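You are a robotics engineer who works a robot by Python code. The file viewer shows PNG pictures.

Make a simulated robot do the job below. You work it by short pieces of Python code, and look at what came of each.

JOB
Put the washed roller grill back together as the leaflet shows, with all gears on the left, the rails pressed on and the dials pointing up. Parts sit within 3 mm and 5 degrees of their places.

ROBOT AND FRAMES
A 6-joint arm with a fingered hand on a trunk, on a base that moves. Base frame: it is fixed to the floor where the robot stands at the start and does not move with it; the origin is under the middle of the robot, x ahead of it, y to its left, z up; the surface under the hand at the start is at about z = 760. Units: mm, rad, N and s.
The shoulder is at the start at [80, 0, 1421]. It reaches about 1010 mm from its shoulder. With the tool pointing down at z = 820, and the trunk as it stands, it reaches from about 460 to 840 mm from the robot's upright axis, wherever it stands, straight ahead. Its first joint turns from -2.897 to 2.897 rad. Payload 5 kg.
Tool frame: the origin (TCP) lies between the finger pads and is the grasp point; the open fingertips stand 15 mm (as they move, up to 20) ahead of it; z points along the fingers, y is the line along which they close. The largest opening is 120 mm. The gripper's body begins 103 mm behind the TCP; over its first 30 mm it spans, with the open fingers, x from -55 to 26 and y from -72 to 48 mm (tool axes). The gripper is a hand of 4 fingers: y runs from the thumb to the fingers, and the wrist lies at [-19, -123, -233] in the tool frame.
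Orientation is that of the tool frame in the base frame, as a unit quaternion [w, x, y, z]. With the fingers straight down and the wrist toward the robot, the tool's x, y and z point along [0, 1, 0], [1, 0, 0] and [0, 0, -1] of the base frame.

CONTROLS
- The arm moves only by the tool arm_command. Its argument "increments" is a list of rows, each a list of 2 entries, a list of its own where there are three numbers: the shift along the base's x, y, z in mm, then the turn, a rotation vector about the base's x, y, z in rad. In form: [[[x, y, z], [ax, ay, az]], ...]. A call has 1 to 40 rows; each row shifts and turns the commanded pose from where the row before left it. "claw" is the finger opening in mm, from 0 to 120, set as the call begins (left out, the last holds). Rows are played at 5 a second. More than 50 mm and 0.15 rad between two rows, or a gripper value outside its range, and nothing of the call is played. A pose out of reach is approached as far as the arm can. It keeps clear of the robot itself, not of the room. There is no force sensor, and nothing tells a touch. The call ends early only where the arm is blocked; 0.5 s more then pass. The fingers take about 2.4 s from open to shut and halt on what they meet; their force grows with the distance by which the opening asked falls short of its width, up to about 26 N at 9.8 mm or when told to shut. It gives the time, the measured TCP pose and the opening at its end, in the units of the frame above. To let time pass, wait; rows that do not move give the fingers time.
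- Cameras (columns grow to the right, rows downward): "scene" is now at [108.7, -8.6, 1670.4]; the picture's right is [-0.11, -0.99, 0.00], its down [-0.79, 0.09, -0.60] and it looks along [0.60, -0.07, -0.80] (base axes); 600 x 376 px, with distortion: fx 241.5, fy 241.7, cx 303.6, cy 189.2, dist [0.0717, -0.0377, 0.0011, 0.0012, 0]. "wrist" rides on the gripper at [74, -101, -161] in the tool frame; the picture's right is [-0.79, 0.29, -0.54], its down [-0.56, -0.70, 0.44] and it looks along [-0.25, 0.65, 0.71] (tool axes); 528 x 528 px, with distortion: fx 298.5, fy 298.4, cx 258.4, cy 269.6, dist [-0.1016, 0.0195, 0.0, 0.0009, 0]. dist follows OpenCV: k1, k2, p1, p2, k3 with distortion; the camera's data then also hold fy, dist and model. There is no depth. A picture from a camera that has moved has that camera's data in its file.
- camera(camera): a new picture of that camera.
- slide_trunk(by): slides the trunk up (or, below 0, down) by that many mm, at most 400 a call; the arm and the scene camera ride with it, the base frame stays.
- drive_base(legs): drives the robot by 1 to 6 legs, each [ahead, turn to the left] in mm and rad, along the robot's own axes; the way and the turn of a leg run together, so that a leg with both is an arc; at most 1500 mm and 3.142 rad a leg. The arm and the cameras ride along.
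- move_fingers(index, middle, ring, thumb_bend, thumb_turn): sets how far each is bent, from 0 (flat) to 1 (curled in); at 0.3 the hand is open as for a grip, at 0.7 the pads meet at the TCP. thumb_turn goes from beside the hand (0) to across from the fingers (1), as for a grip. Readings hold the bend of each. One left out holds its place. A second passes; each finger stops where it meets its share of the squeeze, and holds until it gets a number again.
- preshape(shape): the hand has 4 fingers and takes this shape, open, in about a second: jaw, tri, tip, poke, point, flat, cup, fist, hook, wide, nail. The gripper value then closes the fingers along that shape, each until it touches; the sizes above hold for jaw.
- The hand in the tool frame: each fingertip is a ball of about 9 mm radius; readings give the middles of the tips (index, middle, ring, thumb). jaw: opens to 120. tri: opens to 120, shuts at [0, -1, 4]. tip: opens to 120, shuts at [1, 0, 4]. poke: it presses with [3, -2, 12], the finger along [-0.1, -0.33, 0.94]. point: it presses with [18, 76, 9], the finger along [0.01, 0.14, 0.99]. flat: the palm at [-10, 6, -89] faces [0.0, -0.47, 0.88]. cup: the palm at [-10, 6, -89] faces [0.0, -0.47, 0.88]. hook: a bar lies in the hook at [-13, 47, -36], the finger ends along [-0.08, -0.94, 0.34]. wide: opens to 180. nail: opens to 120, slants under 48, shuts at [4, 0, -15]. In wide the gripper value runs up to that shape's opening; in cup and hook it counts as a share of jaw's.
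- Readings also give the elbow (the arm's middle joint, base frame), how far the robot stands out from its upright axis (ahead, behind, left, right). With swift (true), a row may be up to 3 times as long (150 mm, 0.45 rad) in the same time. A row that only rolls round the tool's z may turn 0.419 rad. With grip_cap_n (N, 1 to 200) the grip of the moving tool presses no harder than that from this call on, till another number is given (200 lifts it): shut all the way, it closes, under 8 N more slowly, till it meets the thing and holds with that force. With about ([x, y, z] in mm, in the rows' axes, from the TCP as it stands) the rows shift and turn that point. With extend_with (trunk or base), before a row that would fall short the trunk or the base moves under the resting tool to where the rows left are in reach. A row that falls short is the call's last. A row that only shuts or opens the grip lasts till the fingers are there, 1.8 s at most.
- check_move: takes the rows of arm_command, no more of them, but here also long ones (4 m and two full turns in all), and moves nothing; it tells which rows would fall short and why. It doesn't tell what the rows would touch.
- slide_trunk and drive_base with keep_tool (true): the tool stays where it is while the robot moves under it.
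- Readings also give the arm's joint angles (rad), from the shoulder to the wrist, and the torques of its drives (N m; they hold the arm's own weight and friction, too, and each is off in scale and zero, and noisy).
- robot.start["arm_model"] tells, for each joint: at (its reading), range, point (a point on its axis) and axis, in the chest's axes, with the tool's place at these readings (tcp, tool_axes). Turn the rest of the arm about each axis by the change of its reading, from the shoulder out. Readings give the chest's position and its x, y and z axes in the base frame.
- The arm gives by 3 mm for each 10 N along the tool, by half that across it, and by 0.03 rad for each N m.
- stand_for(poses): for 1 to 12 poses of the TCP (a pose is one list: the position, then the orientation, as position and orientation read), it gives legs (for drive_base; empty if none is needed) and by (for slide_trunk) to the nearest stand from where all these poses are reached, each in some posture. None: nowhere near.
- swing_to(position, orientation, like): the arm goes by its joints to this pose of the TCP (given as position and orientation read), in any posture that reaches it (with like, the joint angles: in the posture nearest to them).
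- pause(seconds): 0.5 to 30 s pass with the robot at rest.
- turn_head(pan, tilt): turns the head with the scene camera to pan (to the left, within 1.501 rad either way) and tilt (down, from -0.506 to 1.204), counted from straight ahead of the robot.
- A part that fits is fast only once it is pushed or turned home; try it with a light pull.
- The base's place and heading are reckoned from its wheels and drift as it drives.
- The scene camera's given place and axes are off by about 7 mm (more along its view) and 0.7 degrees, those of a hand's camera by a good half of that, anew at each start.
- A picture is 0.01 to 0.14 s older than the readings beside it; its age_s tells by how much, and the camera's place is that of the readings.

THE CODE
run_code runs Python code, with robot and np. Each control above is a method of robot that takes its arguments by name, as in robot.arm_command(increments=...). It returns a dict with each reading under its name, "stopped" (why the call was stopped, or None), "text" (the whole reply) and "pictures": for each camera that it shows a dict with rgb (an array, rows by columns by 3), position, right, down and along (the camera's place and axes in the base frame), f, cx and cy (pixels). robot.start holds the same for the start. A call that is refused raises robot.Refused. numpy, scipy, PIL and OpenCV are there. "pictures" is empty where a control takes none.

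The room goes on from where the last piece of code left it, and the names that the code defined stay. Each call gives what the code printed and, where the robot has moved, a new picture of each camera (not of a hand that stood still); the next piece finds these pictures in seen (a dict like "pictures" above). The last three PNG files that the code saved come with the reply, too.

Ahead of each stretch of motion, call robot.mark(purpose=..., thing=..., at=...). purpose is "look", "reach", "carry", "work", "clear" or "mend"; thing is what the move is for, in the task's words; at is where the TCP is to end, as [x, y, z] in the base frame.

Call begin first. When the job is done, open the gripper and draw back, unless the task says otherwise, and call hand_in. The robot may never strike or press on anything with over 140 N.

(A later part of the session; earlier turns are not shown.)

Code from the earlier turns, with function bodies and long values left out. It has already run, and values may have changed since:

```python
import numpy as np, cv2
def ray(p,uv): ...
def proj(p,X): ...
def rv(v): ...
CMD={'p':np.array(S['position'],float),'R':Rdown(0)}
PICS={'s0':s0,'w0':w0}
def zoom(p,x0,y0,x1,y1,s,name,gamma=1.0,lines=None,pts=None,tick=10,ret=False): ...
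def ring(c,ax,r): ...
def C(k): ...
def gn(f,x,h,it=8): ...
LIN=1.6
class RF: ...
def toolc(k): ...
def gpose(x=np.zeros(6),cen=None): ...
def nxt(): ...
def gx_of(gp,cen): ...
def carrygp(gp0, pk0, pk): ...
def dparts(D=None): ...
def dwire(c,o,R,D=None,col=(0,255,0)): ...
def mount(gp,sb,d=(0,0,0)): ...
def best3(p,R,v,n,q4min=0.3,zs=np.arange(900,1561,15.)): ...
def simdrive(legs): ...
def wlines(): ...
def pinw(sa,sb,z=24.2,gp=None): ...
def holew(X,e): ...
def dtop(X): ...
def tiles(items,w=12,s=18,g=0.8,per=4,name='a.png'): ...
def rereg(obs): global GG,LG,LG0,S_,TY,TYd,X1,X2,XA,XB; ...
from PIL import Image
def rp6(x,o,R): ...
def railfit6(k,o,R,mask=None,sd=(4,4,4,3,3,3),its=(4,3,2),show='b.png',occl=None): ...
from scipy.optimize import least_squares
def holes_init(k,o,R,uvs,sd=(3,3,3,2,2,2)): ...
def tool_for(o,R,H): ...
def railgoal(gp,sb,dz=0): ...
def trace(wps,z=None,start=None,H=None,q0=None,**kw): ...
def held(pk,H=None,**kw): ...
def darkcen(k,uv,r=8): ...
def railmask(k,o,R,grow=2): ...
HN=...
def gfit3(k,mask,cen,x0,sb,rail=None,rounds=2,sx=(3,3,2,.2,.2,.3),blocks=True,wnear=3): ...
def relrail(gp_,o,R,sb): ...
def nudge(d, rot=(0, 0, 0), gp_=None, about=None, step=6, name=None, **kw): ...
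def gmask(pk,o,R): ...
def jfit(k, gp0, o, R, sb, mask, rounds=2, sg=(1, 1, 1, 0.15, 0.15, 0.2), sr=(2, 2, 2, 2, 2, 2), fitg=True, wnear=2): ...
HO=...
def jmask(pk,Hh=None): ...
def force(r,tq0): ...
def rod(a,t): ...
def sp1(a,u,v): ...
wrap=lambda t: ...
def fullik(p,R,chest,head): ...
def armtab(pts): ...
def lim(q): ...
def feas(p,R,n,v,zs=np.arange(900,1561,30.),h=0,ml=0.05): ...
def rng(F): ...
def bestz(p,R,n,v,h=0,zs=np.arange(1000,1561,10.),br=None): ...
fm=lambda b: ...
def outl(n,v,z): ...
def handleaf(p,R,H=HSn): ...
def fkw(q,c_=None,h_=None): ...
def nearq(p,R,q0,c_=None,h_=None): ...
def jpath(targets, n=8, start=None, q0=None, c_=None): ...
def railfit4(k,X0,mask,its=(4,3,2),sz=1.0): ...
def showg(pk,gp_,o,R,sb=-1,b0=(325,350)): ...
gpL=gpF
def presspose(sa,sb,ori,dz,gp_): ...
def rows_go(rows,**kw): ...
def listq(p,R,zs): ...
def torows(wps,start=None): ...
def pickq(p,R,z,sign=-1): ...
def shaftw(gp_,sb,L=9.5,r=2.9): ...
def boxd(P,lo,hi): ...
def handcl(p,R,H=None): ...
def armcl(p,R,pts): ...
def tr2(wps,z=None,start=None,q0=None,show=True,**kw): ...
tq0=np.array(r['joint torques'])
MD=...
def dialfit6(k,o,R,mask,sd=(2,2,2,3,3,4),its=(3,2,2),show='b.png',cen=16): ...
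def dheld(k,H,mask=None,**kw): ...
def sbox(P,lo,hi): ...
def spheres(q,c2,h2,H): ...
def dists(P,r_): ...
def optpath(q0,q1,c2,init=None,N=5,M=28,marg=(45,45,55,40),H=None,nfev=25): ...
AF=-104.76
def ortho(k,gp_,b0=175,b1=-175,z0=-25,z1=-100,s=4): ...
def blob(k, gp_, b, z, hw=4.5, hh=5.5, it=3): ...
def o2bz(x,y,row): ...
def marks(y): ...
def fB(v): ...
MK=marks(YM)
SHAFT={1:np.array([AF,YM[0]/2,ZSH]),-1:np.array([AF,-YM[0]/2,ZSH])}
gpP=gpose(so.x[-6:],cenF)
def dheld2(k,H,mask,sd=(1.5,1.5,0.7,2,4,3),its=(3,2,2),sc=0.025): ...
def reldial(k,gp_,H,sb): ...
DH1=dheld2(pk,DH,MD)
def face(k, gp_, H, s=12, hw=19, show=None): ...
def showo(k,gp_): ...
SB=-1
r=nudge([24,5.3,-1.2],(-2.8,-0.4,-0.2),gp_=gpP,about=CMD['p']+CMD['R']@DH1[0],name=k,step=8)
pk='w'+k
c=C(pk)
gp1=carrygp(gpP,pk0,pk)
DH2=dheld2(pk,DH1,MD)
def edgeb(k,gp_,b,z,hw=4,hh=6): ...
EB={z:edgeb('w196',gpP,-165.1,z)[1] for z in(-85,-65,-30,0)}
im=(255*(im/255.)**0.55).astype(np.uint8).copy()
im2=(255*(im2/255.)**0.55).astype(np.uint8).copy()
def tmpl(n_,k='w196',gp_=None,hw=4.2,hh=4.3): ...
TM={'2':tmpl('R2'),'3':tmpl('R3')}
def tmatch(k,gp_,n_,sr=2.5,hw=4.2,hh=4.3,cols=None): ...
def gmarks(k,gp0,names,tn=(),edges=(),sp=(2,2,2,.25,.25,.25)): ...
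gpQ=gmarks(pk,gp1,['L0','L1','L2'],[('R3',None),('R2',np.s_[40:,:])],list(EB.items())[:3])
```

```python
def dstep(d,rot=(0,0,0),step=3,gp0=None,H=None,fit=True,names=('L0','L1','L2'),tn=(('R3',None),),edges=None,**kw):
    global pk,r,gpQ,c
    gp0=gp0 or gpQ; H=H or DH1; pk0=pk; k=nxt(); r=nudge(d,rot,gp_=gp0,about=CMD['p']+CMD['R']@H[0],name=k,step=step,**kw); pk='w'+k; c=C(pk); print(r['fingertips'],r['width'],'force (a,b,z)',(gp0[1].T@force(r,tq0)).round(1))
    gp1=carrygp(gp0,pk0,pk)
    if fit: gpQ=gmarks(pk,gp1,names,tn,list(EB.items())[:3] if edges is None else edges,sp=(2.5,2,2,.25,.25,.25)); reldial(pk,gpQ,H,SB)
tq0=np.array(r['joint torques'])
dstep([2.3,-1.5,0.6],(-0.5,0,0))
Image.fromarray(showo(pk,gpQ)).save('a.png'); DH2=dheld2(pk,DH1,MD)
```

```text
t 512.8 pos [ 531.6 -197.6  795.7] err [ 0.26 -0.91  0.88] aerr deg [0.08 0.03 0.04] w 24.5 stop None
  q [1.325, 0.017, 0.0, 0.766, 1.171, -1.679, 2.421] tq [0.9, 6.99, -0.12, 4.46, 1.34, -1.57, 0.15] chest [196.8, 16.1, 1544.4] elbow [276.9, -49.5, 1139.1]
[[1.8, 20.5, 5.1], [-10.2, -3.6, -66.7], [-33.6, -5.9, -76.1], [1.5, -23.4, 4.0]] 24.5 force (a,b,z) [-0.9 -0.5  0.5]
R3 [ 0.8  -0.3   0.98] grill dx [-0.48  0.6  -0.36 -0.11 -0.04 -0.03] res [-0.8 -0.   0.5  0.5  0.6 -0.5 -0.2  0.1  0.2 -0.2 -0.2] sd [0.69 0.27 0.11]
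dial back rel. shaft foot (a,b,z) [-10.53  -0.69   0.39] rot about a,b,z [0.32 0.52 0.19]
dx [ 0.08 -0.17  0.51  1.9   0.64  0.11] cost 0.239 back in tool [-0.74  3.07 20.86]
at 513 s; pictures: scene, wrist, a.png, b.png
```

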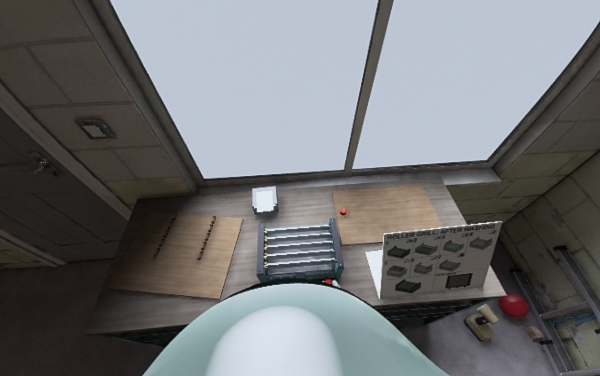

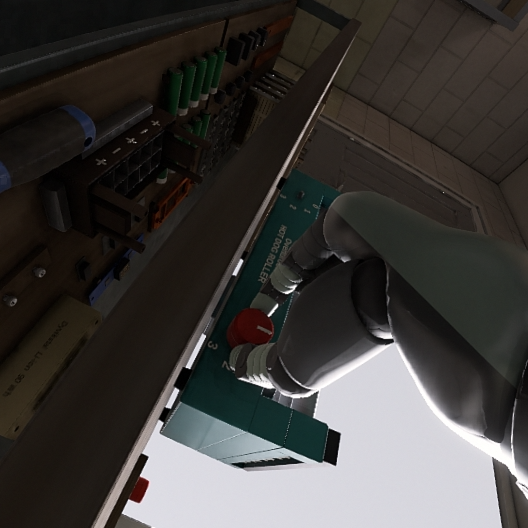

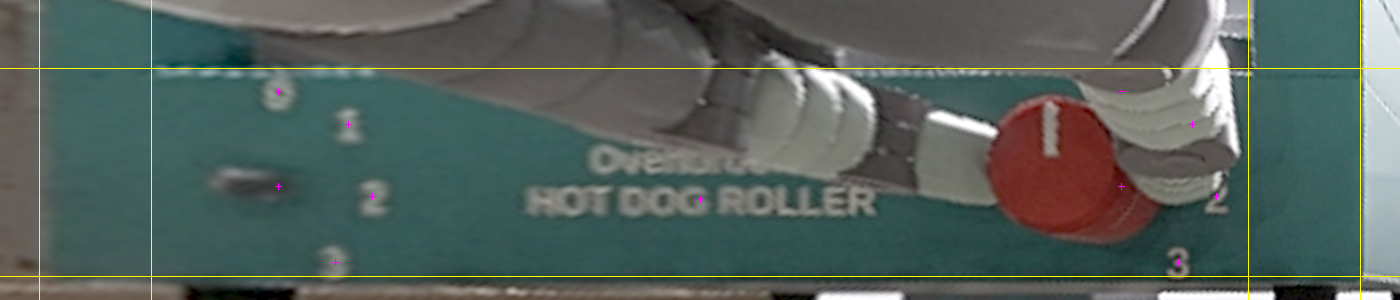

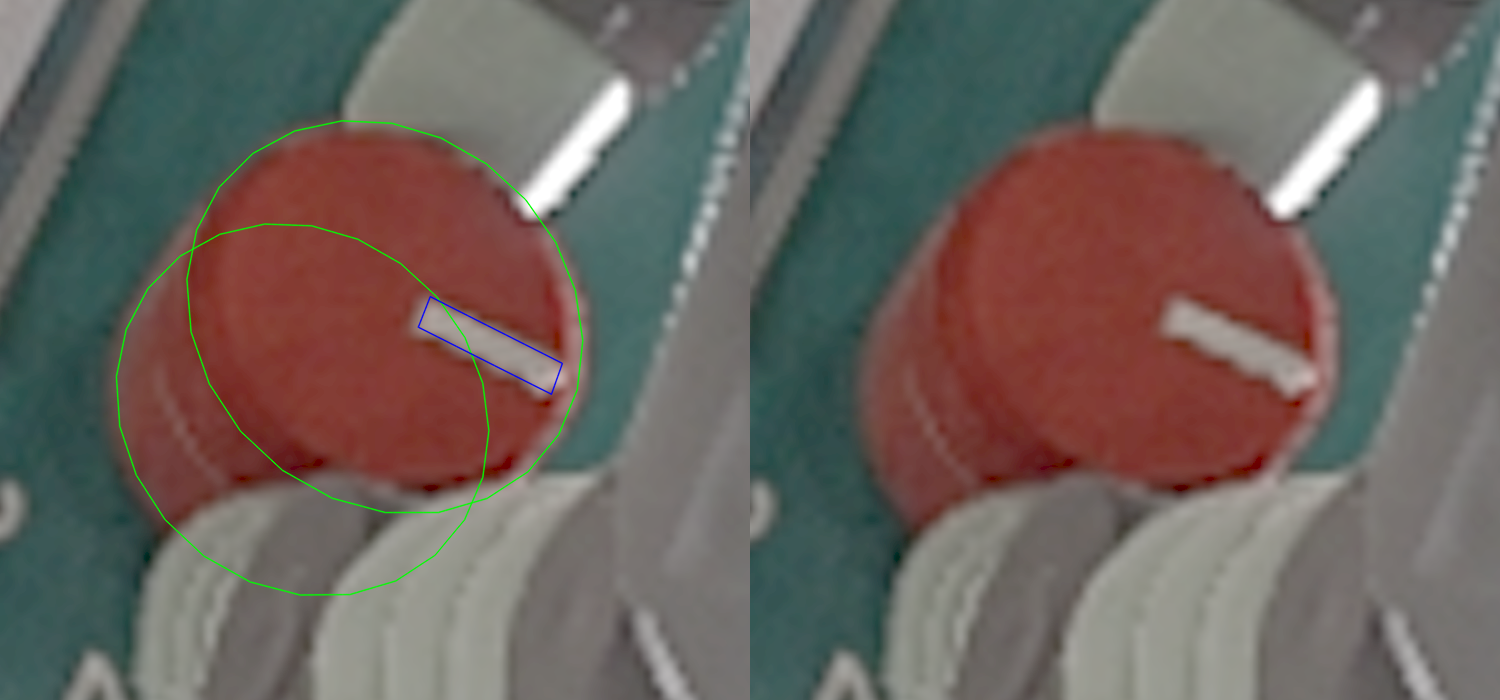

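```python
tq0=np.array(r['joint torques'])
dstep([5.5,0.35,-0.3],step=2)
DH2=dheld2(pk,DH1,MD); reldial(pk,gpQ,DH2,-1); Image.fromarray(showo(pk,gpQ)).save('a.png')
```

```text
t 514.0 pos [ 536.4 -197.   795.2] err [-0.36  0.71  0.66] aerr deg [0.08 0.03 0.04] w 24.5 stop None
  q [1.304, 0.021, 0.0, 0.761, 1.187, -1.663, 2.424] tq [0.7, 7.33, 0.14, 4.12, 1.4, -1.63, 0.19] chest [196.8, 16.1, 1544.4] elbow [279.2, -46.8, 1141.0]
[[1.8, 20.5, 5.1], [-10.2, -3.6, -66.7], [-33.6, -5.9, -76.1], [1.5, -23.4, 4.0]] 24.5 force (a,b,z) [-0.6 -0.4  0. ]
R3 [-0.6   0.1   0.97] grill dx [ 0.07 -0.57  0.1   0.04 -0.03  0.02] res [-2.1 -0.9  1.6  0.7  0.7  0.2 -0.1 -0.1  0.2 -0.2  0. ] sd [0.67 0.26 0.11]
dial back rel. shaft foot (a,b,z) [-5.11  0.24 -0.  ] rot about a,b,z [0.27 0.55 0.18]
dx [ 0.04 -0.29  0.74  1.25 -0.14 -1.2 ] cost 0.222 back in tool [-0.86  2.77 20.61]
dial back rel. shaft foot (a,b,z) [-5.85  0.29  0.09] rot about a,b,z [1.48 0.41 1.43]
at 514 s; pictures: scene, wrist, b.png, a.png
```

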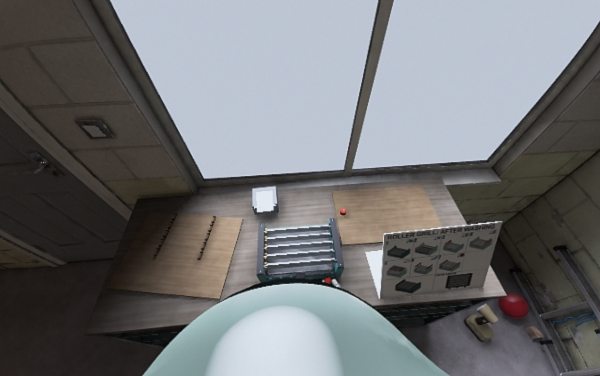

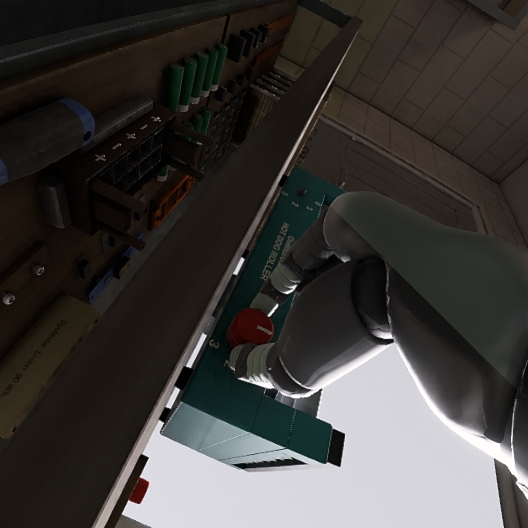

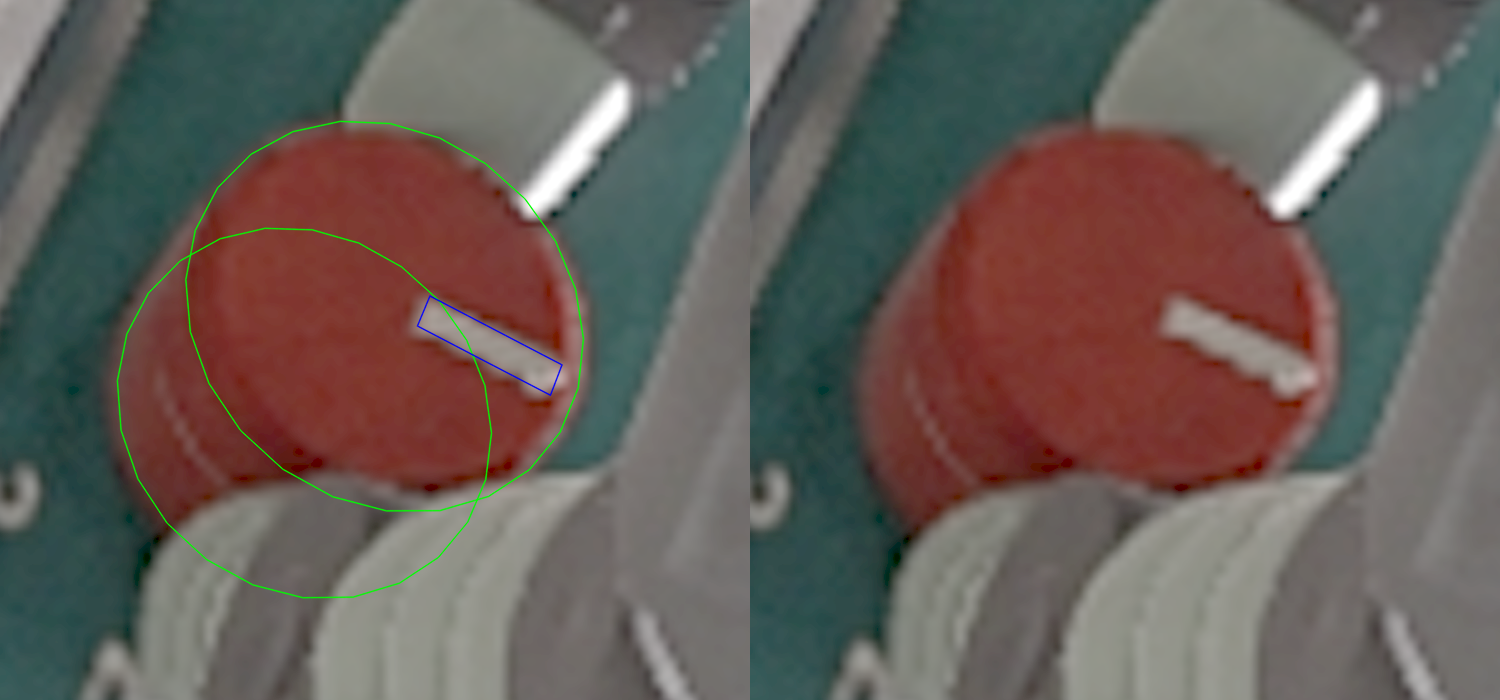

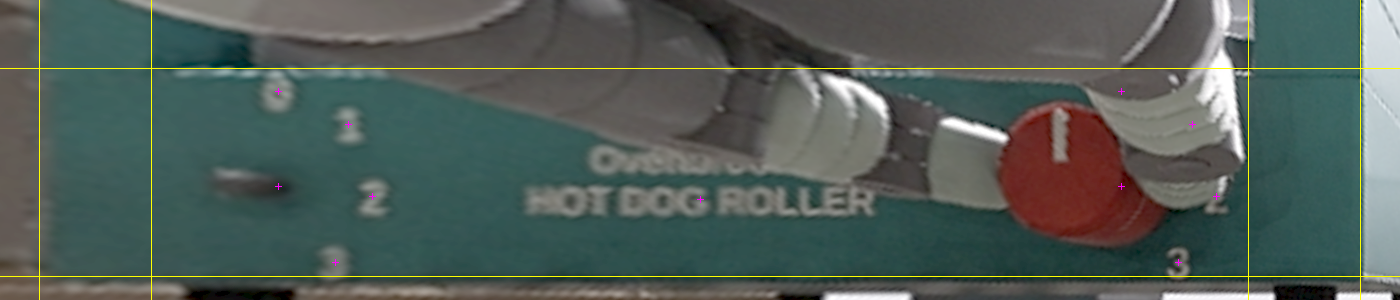

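```python
robot.mark(purpose='work',thing='dial 1',at=(CMD['p']+gpQ[1]@[6,0,0]).round(0).tolist())
dstep([6.5,-0.1,0],step=2.2)
DH2=dheld2(pk,DH1,MD); reldial(pk,gpQ,DH2,-1); Image.fromarray(np.hstack([showo(pk,gpQ)[:,900:],face(pk,gpQ,DH2,s=8,hw=19)[2:302]])).save('a.png')
```

```text
t 515.3 pos [ 538.8 -198.4  795.5] err [-4.22  1.04  0.93] aerr deg [0.25 0.1  0.01] w 25.7 stop None
  q [1.29, 0.026, 0.0, 0.754, 1.196, -1.655, 2.426] tq [0.25, 8.6, -0.19, 4.82, 2.29, -1.27, 0.1] chest [195.4, 15.4, 1545.7] elbow [278.2, -50.8, 1140.7]
[[1.2, 19.9, 4.7], [-11.0, -2.8, -68.9], [-33.2, -4.5, -78.3], [1.6, -23.3, 2.6]] 25.7 force (a,b,z) [-6.3  0.1  0.1]
R3 [-1.2  -0.1   0.96] grill dx [ 3.37  0.39  0.06  0.01 -0.14 -0.  ] res [-3.5 -0.9  2.2  0.4  1.3  0.3  0.  -0.3 -0.   0.1  0.6] sd [0.67 0.27 0.1 ]
dial back rel. shaft foot (a,b,z) [-1.98 -0.27 -0.04] rot about a,b,z [0.26 0.69 0.18]
dx [0.29 0.72 0.81 2.06 1.08 2.05] cost 0.219 back in tool [-0.76  4.   20.54]
dial back rel. shaft foot (a,b,z) [-2.81  1.01 -0.05] rot about a,b,z [-1.77  1.76  2.26]
pointer: slope -5.3 deg, centroid -1.5 deg, line at centre 0.47 mm
at 515 s; pictures: scene, wrist, b.png, a.png
```

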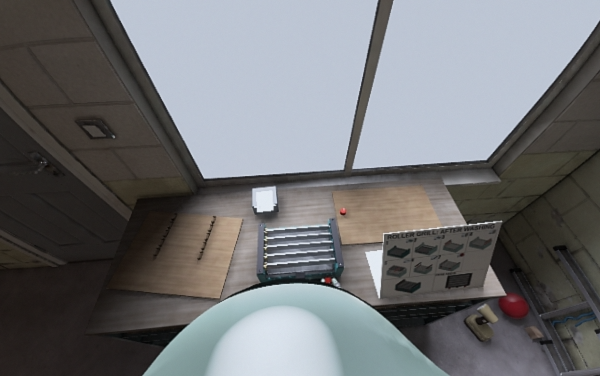

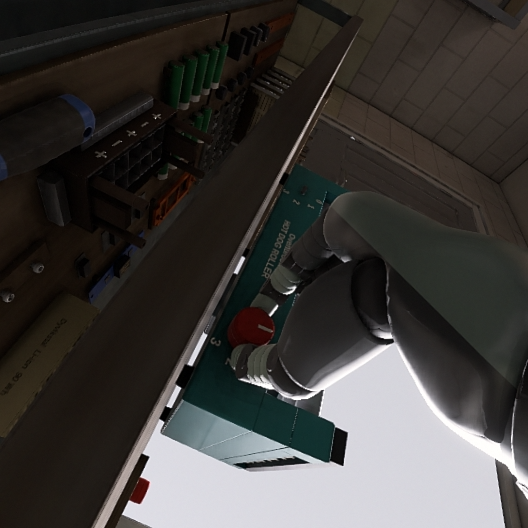

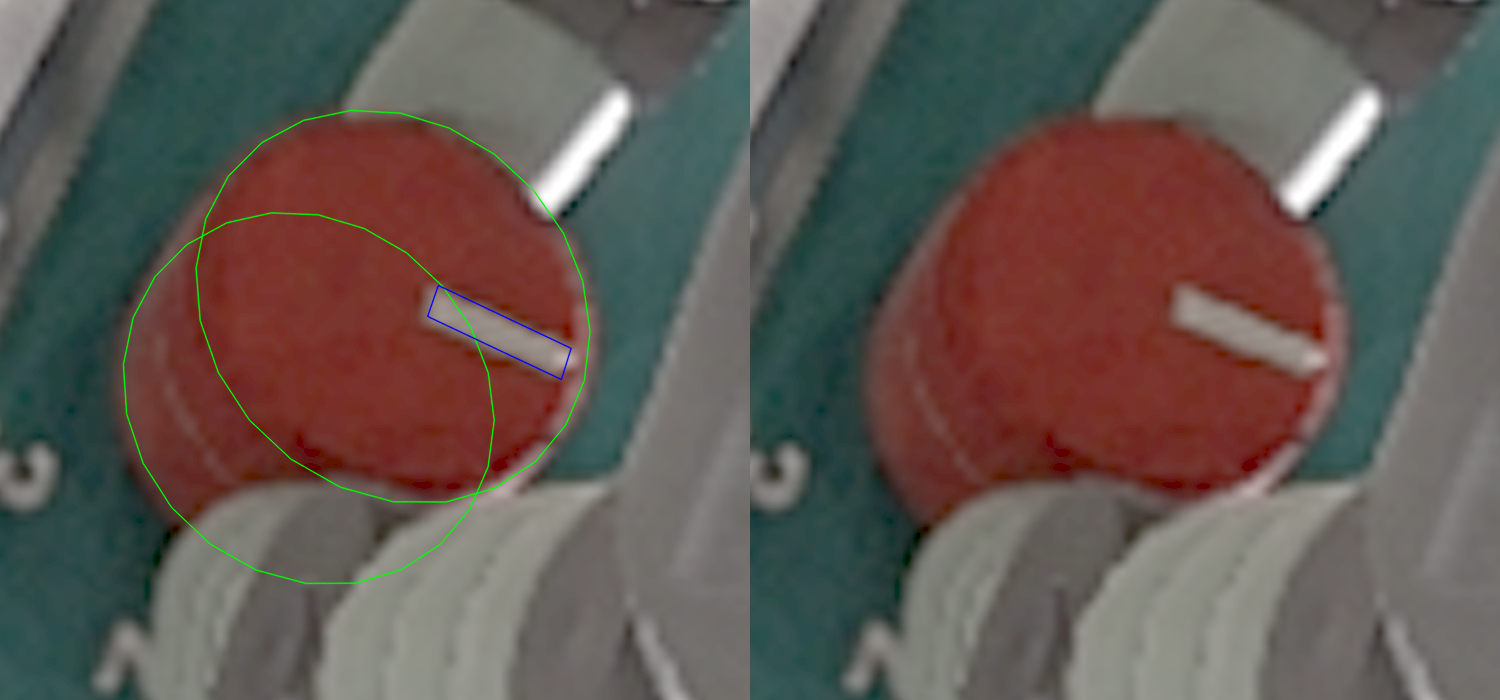

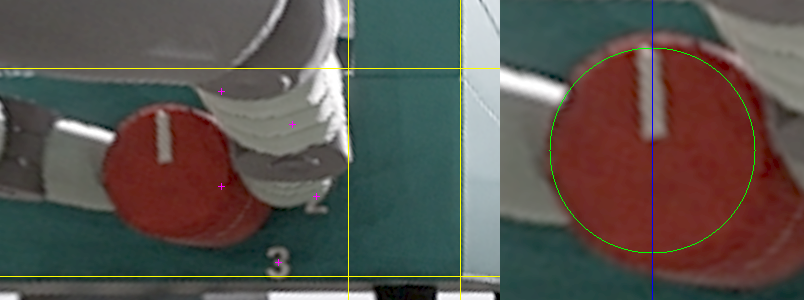

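```python
def dax(k,H,gp_,mask=None,show=True):
    # refit the held dial with its tilt held near the reference, the depth fixed by its back staying on the shaft axis
    mask=MD if mask is None else mask; c=C(k); pt,Rt=toolc(k); om,Rm=mount(gp_,SB); d0=Rm.T@(pt+Rt@H[0]-om); o=om+Rm@[0,0,d0[2]]
    u=proj(c,np.vstack([ring(o,Rm[:,2],15),ring(o+Rm[:,2]*21,Rm[:,2],15)])); F=RF(c,[*(u.min(0)-7),*(u.max(0)+8)],mask,ss=4,sig=2)
    def ps(x): return o+Rm@x[:3],Rm@rv(np.radians(x[3:]))
    g=lambda x:[(*ps(x),dparts(),0)]; sd=np.array([.1,.1,5,.7,.7,6]); h=np.array([.2,.2,.3,1,1,1.5]); x=np.zeros(6); f=lambda x:np.r_[F.res(g(x),sc=0.025)*0.3,x/sd]
    for r_ in(3,2,2): F.band(g(x),r=r_); x,cs=gn(f,x,h,3)
    o2,R2=ps(x); H2=(Rt.T@(o2-pt),Rt.T@R2); print('on axis: gap %.2f'%(d0[2]+x[2]),'lateral',x[:2].round(2),'tilt',x[3:5].round(1),'pointer cw %.1f'%-x[5],'cost',round(cs/F.sel.sum(),3)); im=face(k,gp_,H2,s=12)
    if show:
        u0=np.round(u.mean(0)); Image.fromarray(np.hstack([zoom(c,u0[0]-38,u0[1]-38,u0[0]+38,u0[1]+38,6,'',0.45,lines=dwire(c,o2,R2),ret=True),im])).save('b.png')
    return H2
_=dax(pk,DH1,gpQ,show=False); gap0=gpQ
dstep([3.0,0,0],(2.5,0,0),step=1.5,names=('L1','L2'))
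DH3=dax(pk,DH1,gpQ)
```

```text
on axis: gap 4.18 lateral [ 0.03 -0.07] tilt [1.3 0.5] pointer cw 0.0 cost 0.218
pointer: slope -4.6 deg, centroid 0.3 deg, line at centre 0.59 mm
t 516.2 pos [ 540.9 -198.9  796.7] err [-4.99  1.45  2.23] aerr deg [-0.07  0.2   0.24] w 26.1 stop None
  q [1.288, 0.058, 0.0, 0.691, 1.206, -1.667, 2.433] tq [-1.38, 10.75, -0.1, 4.95, 2.94, -1.48, -0.01] chest [195.0, 15.7, 1545.7] elbow [280.3, -63.0, 1140.4]
[[2.5, 19.4, 3.9], [-11.0, -2.8, -68.9], [-33.2, -4.5, -78.3], [1.6, -23.3, 2.6]] 26.1 force (a,b,z) [-12.8  -1.5  -0.5]
R3 [-1.   -0.7   0.96] grill dx [ 2.09 -0.05 -0.55  0.   -0.01 -0.05] res [ 0.3 -0.  -0.3 -0.   0.1 -0.   0.2 -0.6  0.5] sd [0.66 0.26 0.11]
dial back rel. shaft foot (a,b,z) [-1.06 -0.24  0.52] rot about a,b,z [2.76 0.7  0.24]
on axis: gap 3.22 lateral [ 0.08 -0.01] tilt [1.5 0.9] pointer cw 0.7 cost 0.206
pointer: slope -2.7 deg, centroid 1.5 deg, line at centre 0.52 mm
at 516 s; pictures: scene, wrist, b.png
```

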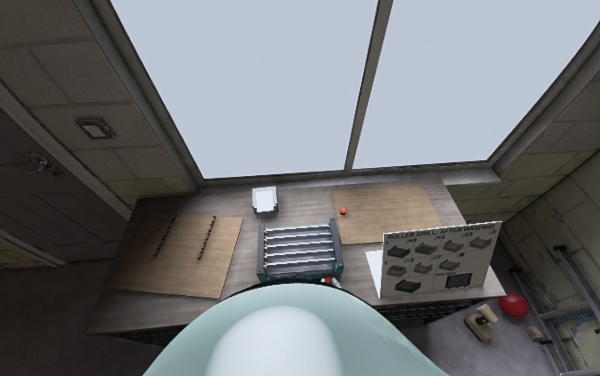

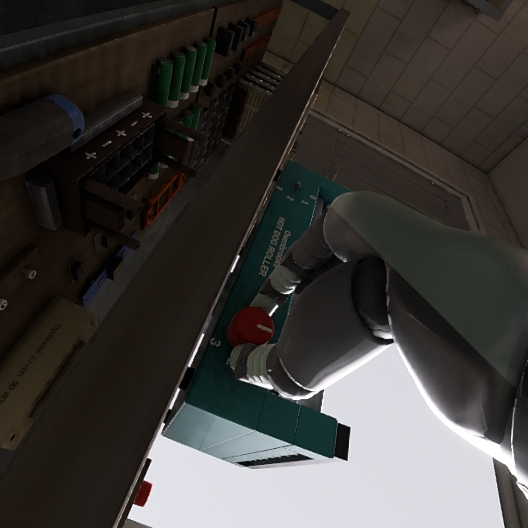

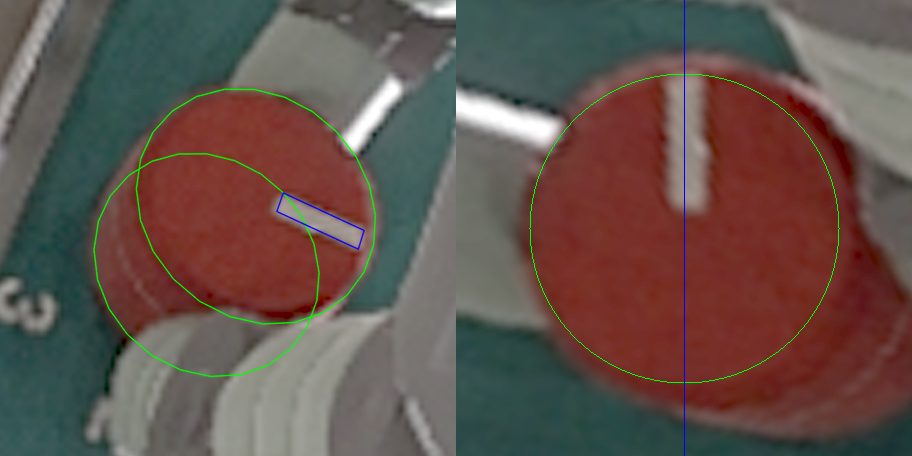

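```python
for k_,Hh in(('w181',HO),('w186',HO),('w187',HN)):
    print(k_,PICS[k_]['rd']['time'],PICS[k_]['rd']['width'])
cenL=railgoal(gpose(),1)[0]
for k_,Hh in(('w181',HO),('w186',HO)):
    o,R=railgoal(gpL,1,0.5); M=jmask(k_,Hh)&railmask(k_,o,R,3)
    g_,F=gfit3(k_,M,cenL,gx_of(gpL,cenL),1,rounds=2,wnear=2)
    g_,o2,R2=jfit(k_,g_,*railgoal(g_,1,0.5),1,jmask(k_,Hh),fitg=False,rounds=2,sr=(0.7,0.01,3,0.1,1,0.01)); relrail(g_,o2,R2,1)
```

```text
w181 467.7 32.2
w186 481.9 34.5
w187 484.3 18.7
grill dx [-1.8   0.61  0.34 -0.06 -0.22  0.21] cost 0.118 near px 302
dx [ 0.54 -0.01  0.48  0.19  0.06  0.01] cost 0.228
far hole [0.59 0.01 0.88] near hole [ 0.49 -0.04  1.07] rot [0.19 0.06 0.01]
grill dx [-2.    0.99  1.15 -0.41 -0.53  0.37] cost 0.142 near px 685
dx [ 1.15 -0.   -0.05  0.08 -0.07  0.  ] cost 0.236
far hole [1.2  0.   0.58] near hole [ 1.1  -0.01  0.33] rot [ 0.08 -0.07  0.  ]
at 516 s; pictures: none, as the robot has not moved
```

```python
def dang(k,H,mask=None,g_=None,sc=0.025):
    # free fit with the axis held along the shaft; pointer angle against the grill's up
    mask=MD if mask is None else mask; g_=g_ or gpQ; c=C(k); pt,Rt=toolc(k); Rm=mount(g_,SB)[1]; o=pt+Rt@(H[0]+H[1][:,2]*20)-Rm[:,2]*20
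    u=proj(c,np.vstack([ring(o,Rm[:,2],15),ring(o+Rm[:,2]*21,Rm[:,2],15)])); F=RF(c,[*(u.min(0)-7),*(u.max(0)+8)],mask,ss=5,sig=2)
    def ps(x): R2=Rm@rv(np.radians(x[3:])); return o+Rm[:,2]*20+Rm@x[:3]-R2[:,2]*20,R2
    g=lambda x:[(*ps(x),dparts(),0)]; sd=np.array([3,3,.3,1,1,8]); h=np.array([.2,.2,.3,1,1,1.5]); x=np.zeros(6); f=lambda x:np.r_[F.res(g(x),sc=sc)*0.3,x/sd]
    for r_ in(3,2,2): F.band(g(x),r=r_); x,cs=gn(f,x,h,4)
    o2,R2=ps(x); H2=(Rt.T@(o2-pt),Rt.T@R2); print(k,'shift',x[:3].round(2),'tilt',x[3:5].round(1),'pointer cw %.1f'%-x[5],end='  '); return face(k,g_,H2,s=9),H2
ims=[dang(k_,DH1,g_=gpQ)[0] for k_ in('w198','w199','w200','w201')]
Image.fromarray(np.hstack(ims)).save('a.png'); print(pk)
```

```text
w198 shift [ 0.15 -0.03  0.14] tilt [0.7 0.2] pointer cw 1.4  pointer: slope -0.0 deg, centroid 1.3 deg, line at centre 0.16 mm
w199 shift [ 0.13 -0.06  0.17] tilt [0.7 0.2] pointer cw 1.4  pointer: slope 0.8 deg, centroid 1.4 deg, line at centre 0.07 mm
w200 shift [0.45 1.   0.21] tilt [1.  0.5] pointer cw -0.6  pointer: slope -4.6 deg, centroid -0.0 deg, line at centre 0.57 mm
w201 shift [0.08 0.9  0.21] tilt [1.8 0.1] pointer cw 0.7  pointer: slope -2.4 deg, centroid 1.3 deg, line at centre 0.45 mm
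w201
at 516 s; pictures: a.png
```

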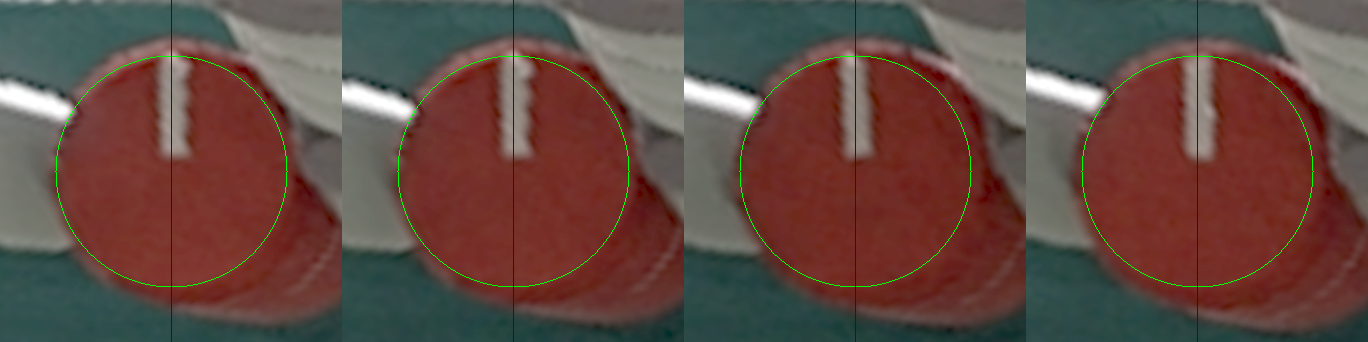

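```python
dstep([3.0,0,-0.3],(0.7,0,0),step=1.5,names=('L1','L2'))
DH3=dax(pk,DH1,gpQ); _=dang(pk,DH1)
print('grill vs first estimate',gpP[1].T@(gpQ[0]+gpQ[1]@SHAFT[-1]-gpP[0]-gpP[1]@SHAFT[-1]))
```

```text
t 516.9 pos [ 544.4 -199.6  796.4] err [-4.38  1.54  2.25] aerr deg [0.05 0.1  0.3 ] w 26.0 stop None
  q [1.278, 0.07, 0.0, 0.668, 1.215, -1.663, 2.433] tq [-0.96, 10.28, -0.72, 4.59, 2.37, -0.89, 0.18] chest [195.1, 15.1, 1545.8] elbow [283.2, -64.7, 1140.3]
[[2.5, 19.4, 3.9], [-11.0, -2.8, -68.9], [-33.2, -4.5, -78.3], [0.8, -21.6, 3.3]] 26.0 force (a,b,z) [-11.2  -0.9   2.3]
R3 [ 0.1  -0.4   0.98] grill dx [-0.38 -0.14 -0.44 -0.01  0.03 -0.13] res [ 0.5  0.3 -0.4 -0.3 -0.2  0.3  0.  -0.7  0.1] sd [0.65 0.26 0.11]
dial back rel. shaft foot (a,b,z) [ 2.32 -0.09  0.66] rot about a,b,z [3.47 0.67 0.38]
on axis: gap -2.11 lateral [ 0. -0.] tilt [ 0.2 -0.1] pointer cw -0.7 cost 0.174
pointer: slope 0.3 deg, centroid -21.5 deg, line at centre -2.79 mm
w202 shift [-0.01  0.91  0.08] tilt [ 1.5 -0.8] pointer cw 4.3  pointer: slope 2.0 deg, centroid -15.8 deg, line at centre -2.22 mm
grill vs first estimate [-1.03 -0.11 -0.01]
at 517 s; pictures: scene, wrist, b.png
```

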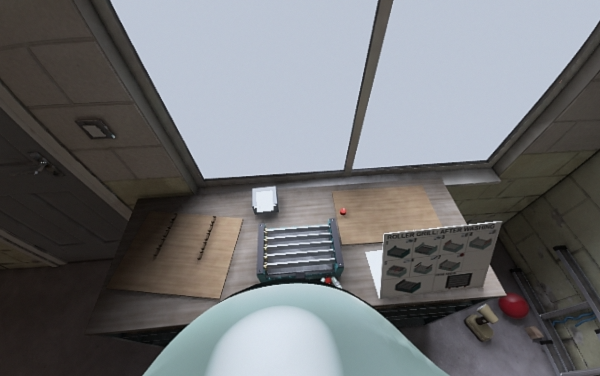

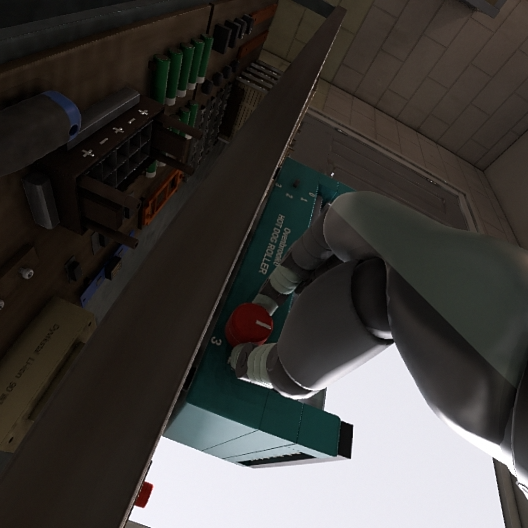

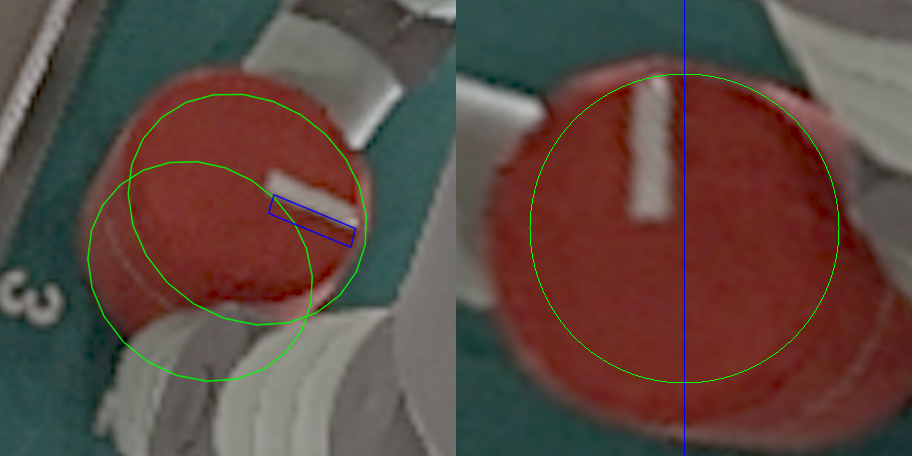

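```python
a=np.hstack([zoom(C(k_),205,290,295,380,6,'',0.42,ret=True) for k_ in('w199','w201','w202')])
b=np.hstack([(255*(ortho(k_,g_,-60,-135,-35,-100,7.2)/255.)**0.45).astype(np.uint8) for k_,g_ in(('w199',carrygp(gpP,'w196','w199')),('w201',gap0),('w202',gpQ))])
Image.fromarray(a).save('a.png')
Hs=(DH1[0]+DH1[1]@[-1.8,0.9,4.0],DH1[1])
DH4=dheld2(pk,Hs,MD,sd=(3,3,1.5,6,6,6),its=(3,3,2)); reldial(pk,gpQ,DH4,-1)
```

```text
dx [-1.12 -1.93  2.68 -0.47 -2.42  1.51] cost 0.121 back in tool [ 2.78  1.61 15.34]
dial back rel. shaft foot (a,b,z) [-4.39 -1.15 -1.58] rot about a,b,z [ 1.96 -1.75 -0.16]
at 517 s; pictures: a.png, b.png
```

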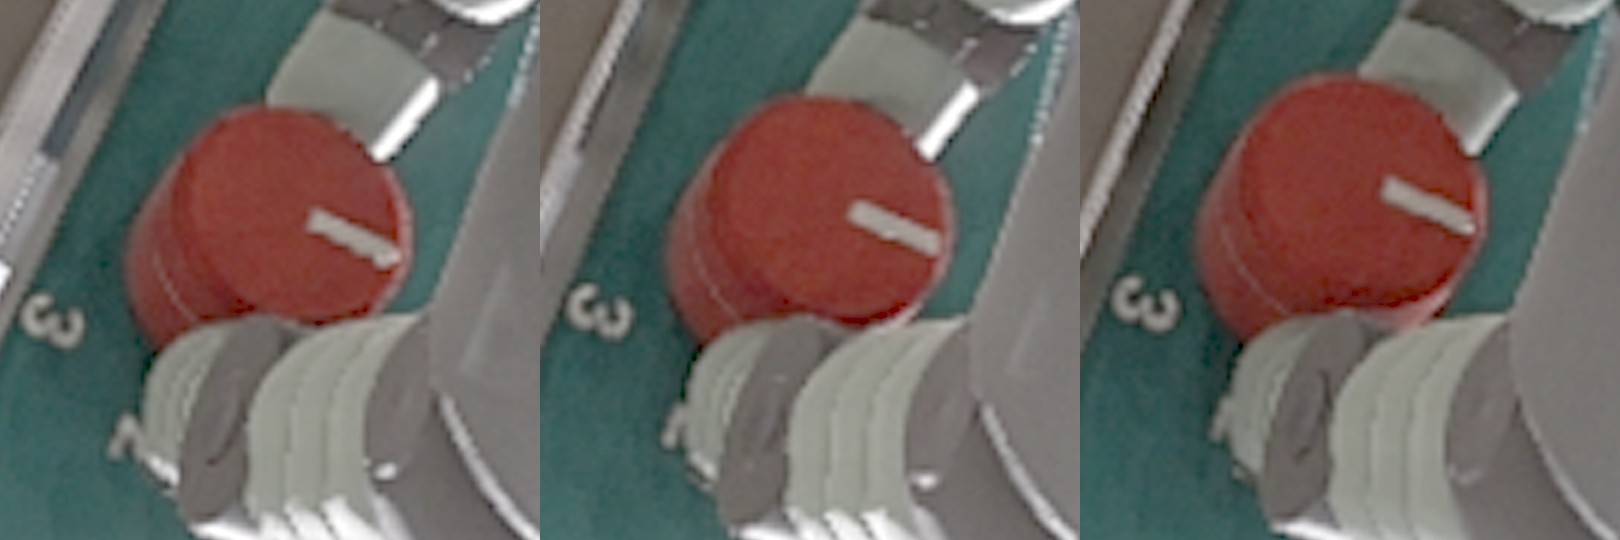

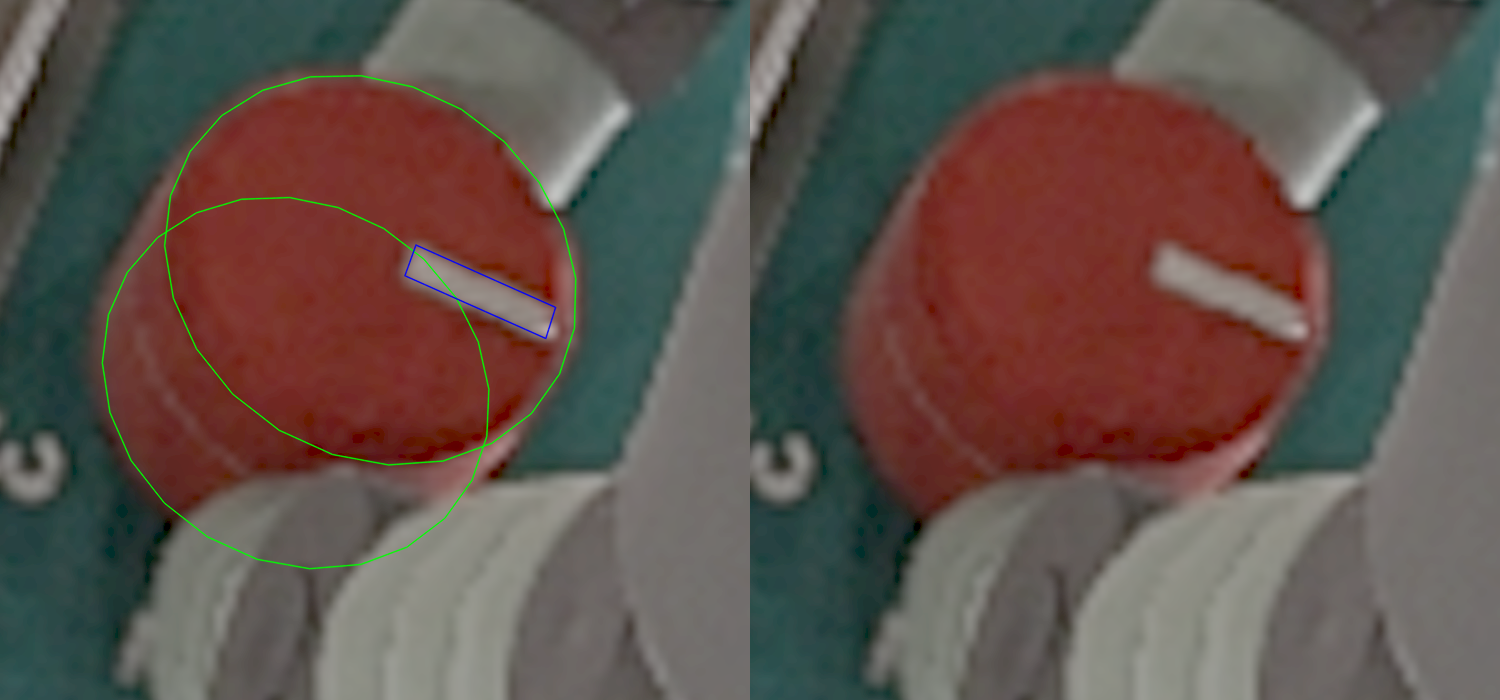

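```python
def ptrpx(k,u0,r_=11):
    I=PICS[k]['rgb'].astype(float); x,y=int(round(u0[0])),int(round(u0[1])); A=I[y-r_:y+r_+1,x-r_:x+r_+1]; Y=(A@[.299,.587,.114]/255)**LIN
    yy,xx=np.mgrid[y-r_:y+r_+1,x-r_:x+r_+1]; cx,cy=u0; t=np.array([0.915,0.403])
    for _ in range(4):
        al=(xx-cx)*t[0]+(yy-cy)*t[1]; ac=-(xx-cx)*t[1]+(yy-cy)*t[0]; box=(al>-9.5)&(al<6)&(abs(ac)<3.8); bg=np.median(Y[(al>-11)&(al<4)&(abs(ac)>3.8)&(abs(ac)<6)]); top=np.percentile(Y[box],90)
        w=np.clip((Y-bg)/(top-bg),0,1.1)*box; w[w<0.12]=0
        m=(al>-5)&(al<5.5); pf=np.polyfit(al[m&box],ac[m&box],1,w=np.sqrt(w[m&box])+1e-6)
        prof=[w[(abs(al-s)<0.7)&(abs(ac-np.polyval(pf,s))<1.2)].mean() for s in np.arange(-9.5,-3,0.25)]; i=np.argmax(np.array(prof)>0.5); s0=-9.5+0.25*i
        n_=np.array([-t[1],t[0]]); e=np.array([cx,cy])+t*s0+n_*np.polyval(pf,s0); cx,cy=np.array([cx,cy])+t*(s0+7.2)+n_*pf[1]; t=t+n_*pf[0]; t/=np.linalg.norm(t)
    return e,t
GK={}
g_=gpP; prev='w196'
for k_,u0 in(('w196',(263.7,329.5)),('w197',(263.7,329.7)),('w198',(263.7,329.7)),('w199',(263.7,329.7)),('w200',(264.7,328.2)),('w201',(264.3,328)),('w202',(262.7,324.2))):
    if k_!='w196': g_=gmarks(k_,carrygp(g_,prev,k_),('L1','L2'),(('R3',None),),list(EB.items())[:3],sp=(4,2,2,.25,.25,.25)); prev=k_
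    GK[k_]=g_; e,t=ptrpx(k_,u0); c_=C(k_); p=g_[1].T@(c_['position']-g_[0])-SHAFT[-1]; out=[]
    for u in(e,e+t*12):
        d=g_[1].T@ray(c_,np.array([u]))[0]; out.append(p+d*(-24-p[0])/d[0])
    print('\n',k_,'px',e.round(2),'cam',p.round(1),'inner end on plane a=-24: b,z',out[0][1:].round(2),'cw %.1f'%np.degrees(np.arctan2(-(out[1]-out[0])[1],(out[1]-out[0])[2])))
```

```text
w196 px [257.36 326.17] cam [-239.7 -113.   -32.1] inner end on plane a=-24: b,z [15.1  10.66] cw 3.3
R3 [-1.1   0.5   0.97] grill dx [-0.63 -1.41  0.51  0.16  0.02  0.06] res [ 0.6  0.5 -0.7 -0.5  0.   0.   0.5 -0.2 -0.4] sd [0.7  0.26 0.11]

 w197 px [257.17 326.18] cam [-215.3 -107.   -29.7] inner end on plane a=-24: b,z [7.4  3.54] cw 0.4
R3 [ 0.8  -0.3   0.98] grill dx [-0.55  0.57 -0.36 -0.12 -0.01 -0.06] res [ 0.   0.5  0.1 -0.5 -0.2  0.1  0.2 -0.3 -0.2] sd [0.71 0.27 0.11]

 w198 px [257.17 326.18] cam [-212.4 -109.5  -28. ] inner end on plane a=-24: b,z [3.62 3.98] cw -0.1
R3 [-0.6   0.1   0.97] grill dx [ 0.06 -0.57  0.1  -0.    0.01  0.02] res [ 0.4  0.3 -0.4 -0.3 -0.   0.   0.2 -0.2 -0.1] sd [0.69 0.27 0.11]

 w199 px [257.2  326.12] cam [-206.9 -108.5  -28.4] inner end on plane a=-24: b,z [1.34 2.67] cw 0.8
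R3 [-1.2   0.    0.96] grill dx [ 3.47  0.43  0.16 -0.05 -0.02  0.  ] res [ 0.4  0.1 -0.4 -0.1  0.1 -0.1 -0.  -0.   0.3] sd [0.68 0.27 0.1 ]

 w200 px [258.04 325.58] cam [-203.9 -109.   -28.6] inner end on plane a=-24: b,z [-0.33  2.44] cw -4.9
R3 [-1.   -0.8   0.96] grill dx [ 2.23 -0.01 -0.6   0.11 -0.04  0.02] res [ 0.2  0.1 -0.3 -0.1  0.2 -0.   0.1 -0.6  0.7] sd [0.67 0.27 0.11]

 w201 px [257.2  325.16] cam [-203.2 -107.7  -32.3] inner end on plane a=-24: b,z [-0.86  2.25] cw -3.0
R3 [ 0.1  -0.4   0.98] grill dx [-0.42 -0.15 -0.44 -0.01  0.02 -0.14] res [ 0.4  0.3 -0.3 -0.4 -0.2  0.3 -0.  -0.7  0.1] sd [0.66 0.27 0.11]

 w202 px [256.1  321.45] cam [-199.5 -107.6  -33.6] inner end on plane a=-24: b,z [-0.46  0.19] cw -1.3
at 517 s; pictures: none, as the robot has not moved
```

```python
def ptr(k,g_,u0,plane=-24):
    e,t=ptrpx(k,u0); c_=C(k); p=g_[1].T@(c_['position']-g_[0])-SHAFT[SB]; out=[]
    for u in(e,e+t*12):
        d=g_[1].T@ray(c_,np.array([u]))[0]; out.append(p+d*(plane-p[0])/d[0])
    print(k,'px',e.round(2),'cam',p.round(1),'inner end b,z',out[0][1:].round(2),'cw %.1f'%np.degrees(np.arctan2(-(out[1]-out[0])[1],(out[1]-out[0])[2]))); return e+t*7.2
gpQ=GK['w202']
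dstep([-5.5,0,0],(-1.5,0,0),step=2,names=('L1','L2'))
u0=ptr(pk,gpQ,(262.7,324.2))
Image.fromarray(np.hstack([zoom(C(k_),205,290,295,380,7,'',0.42,ret=True) for k_ in('w202',pk)])).save('a.png')
```

```text
t 518.4 pos [ 541.5 -201.2  795.9] err [-1.98 -1.51  1.69] aerr deg [0.28 0.06 0.05] w 24.7 stop None
  q [1.285, 0.051, 0.0, 0.703, 1.208, -1.66, 2.431] tq [0.95, 7.78, -0.28, 4.31, 1.37, -1.73, 0.23] chest [196.2, 13.8, 1546.3] elbow [278.8, -59.3, 1140.1]
[[0.6, 19.1, 4.9], [-11.0, -2.8, -68.9], [-33.2, -4.5, -78.3], [0.8, -21.6, 3.3]] 24.7 force (a,b,z) [ 0.7  0.1 -0.7]
R3 [2.5  1.3  0.96] grill dx [-4.18  0.68  0.96 -0.25  0.02  0.24] res [ 2.   1.2 -2.  -0.8 -0.1 -0.1  0.3 -0.2 -0.2] sd [0.65 0.26 0.11]
dial back rel. shaft foot (a,b,z) [ 0.84 -0.79 -0.32] rot about a,b,z [2.22 0.49 0.09]
w203 px [255.25 320.29] cam [-201.3 -108.1  -32.3] inner end b,z [ 0.37 -1.38] cw 0.3
at 518 s; pictures: scene, wrist, a.png
```

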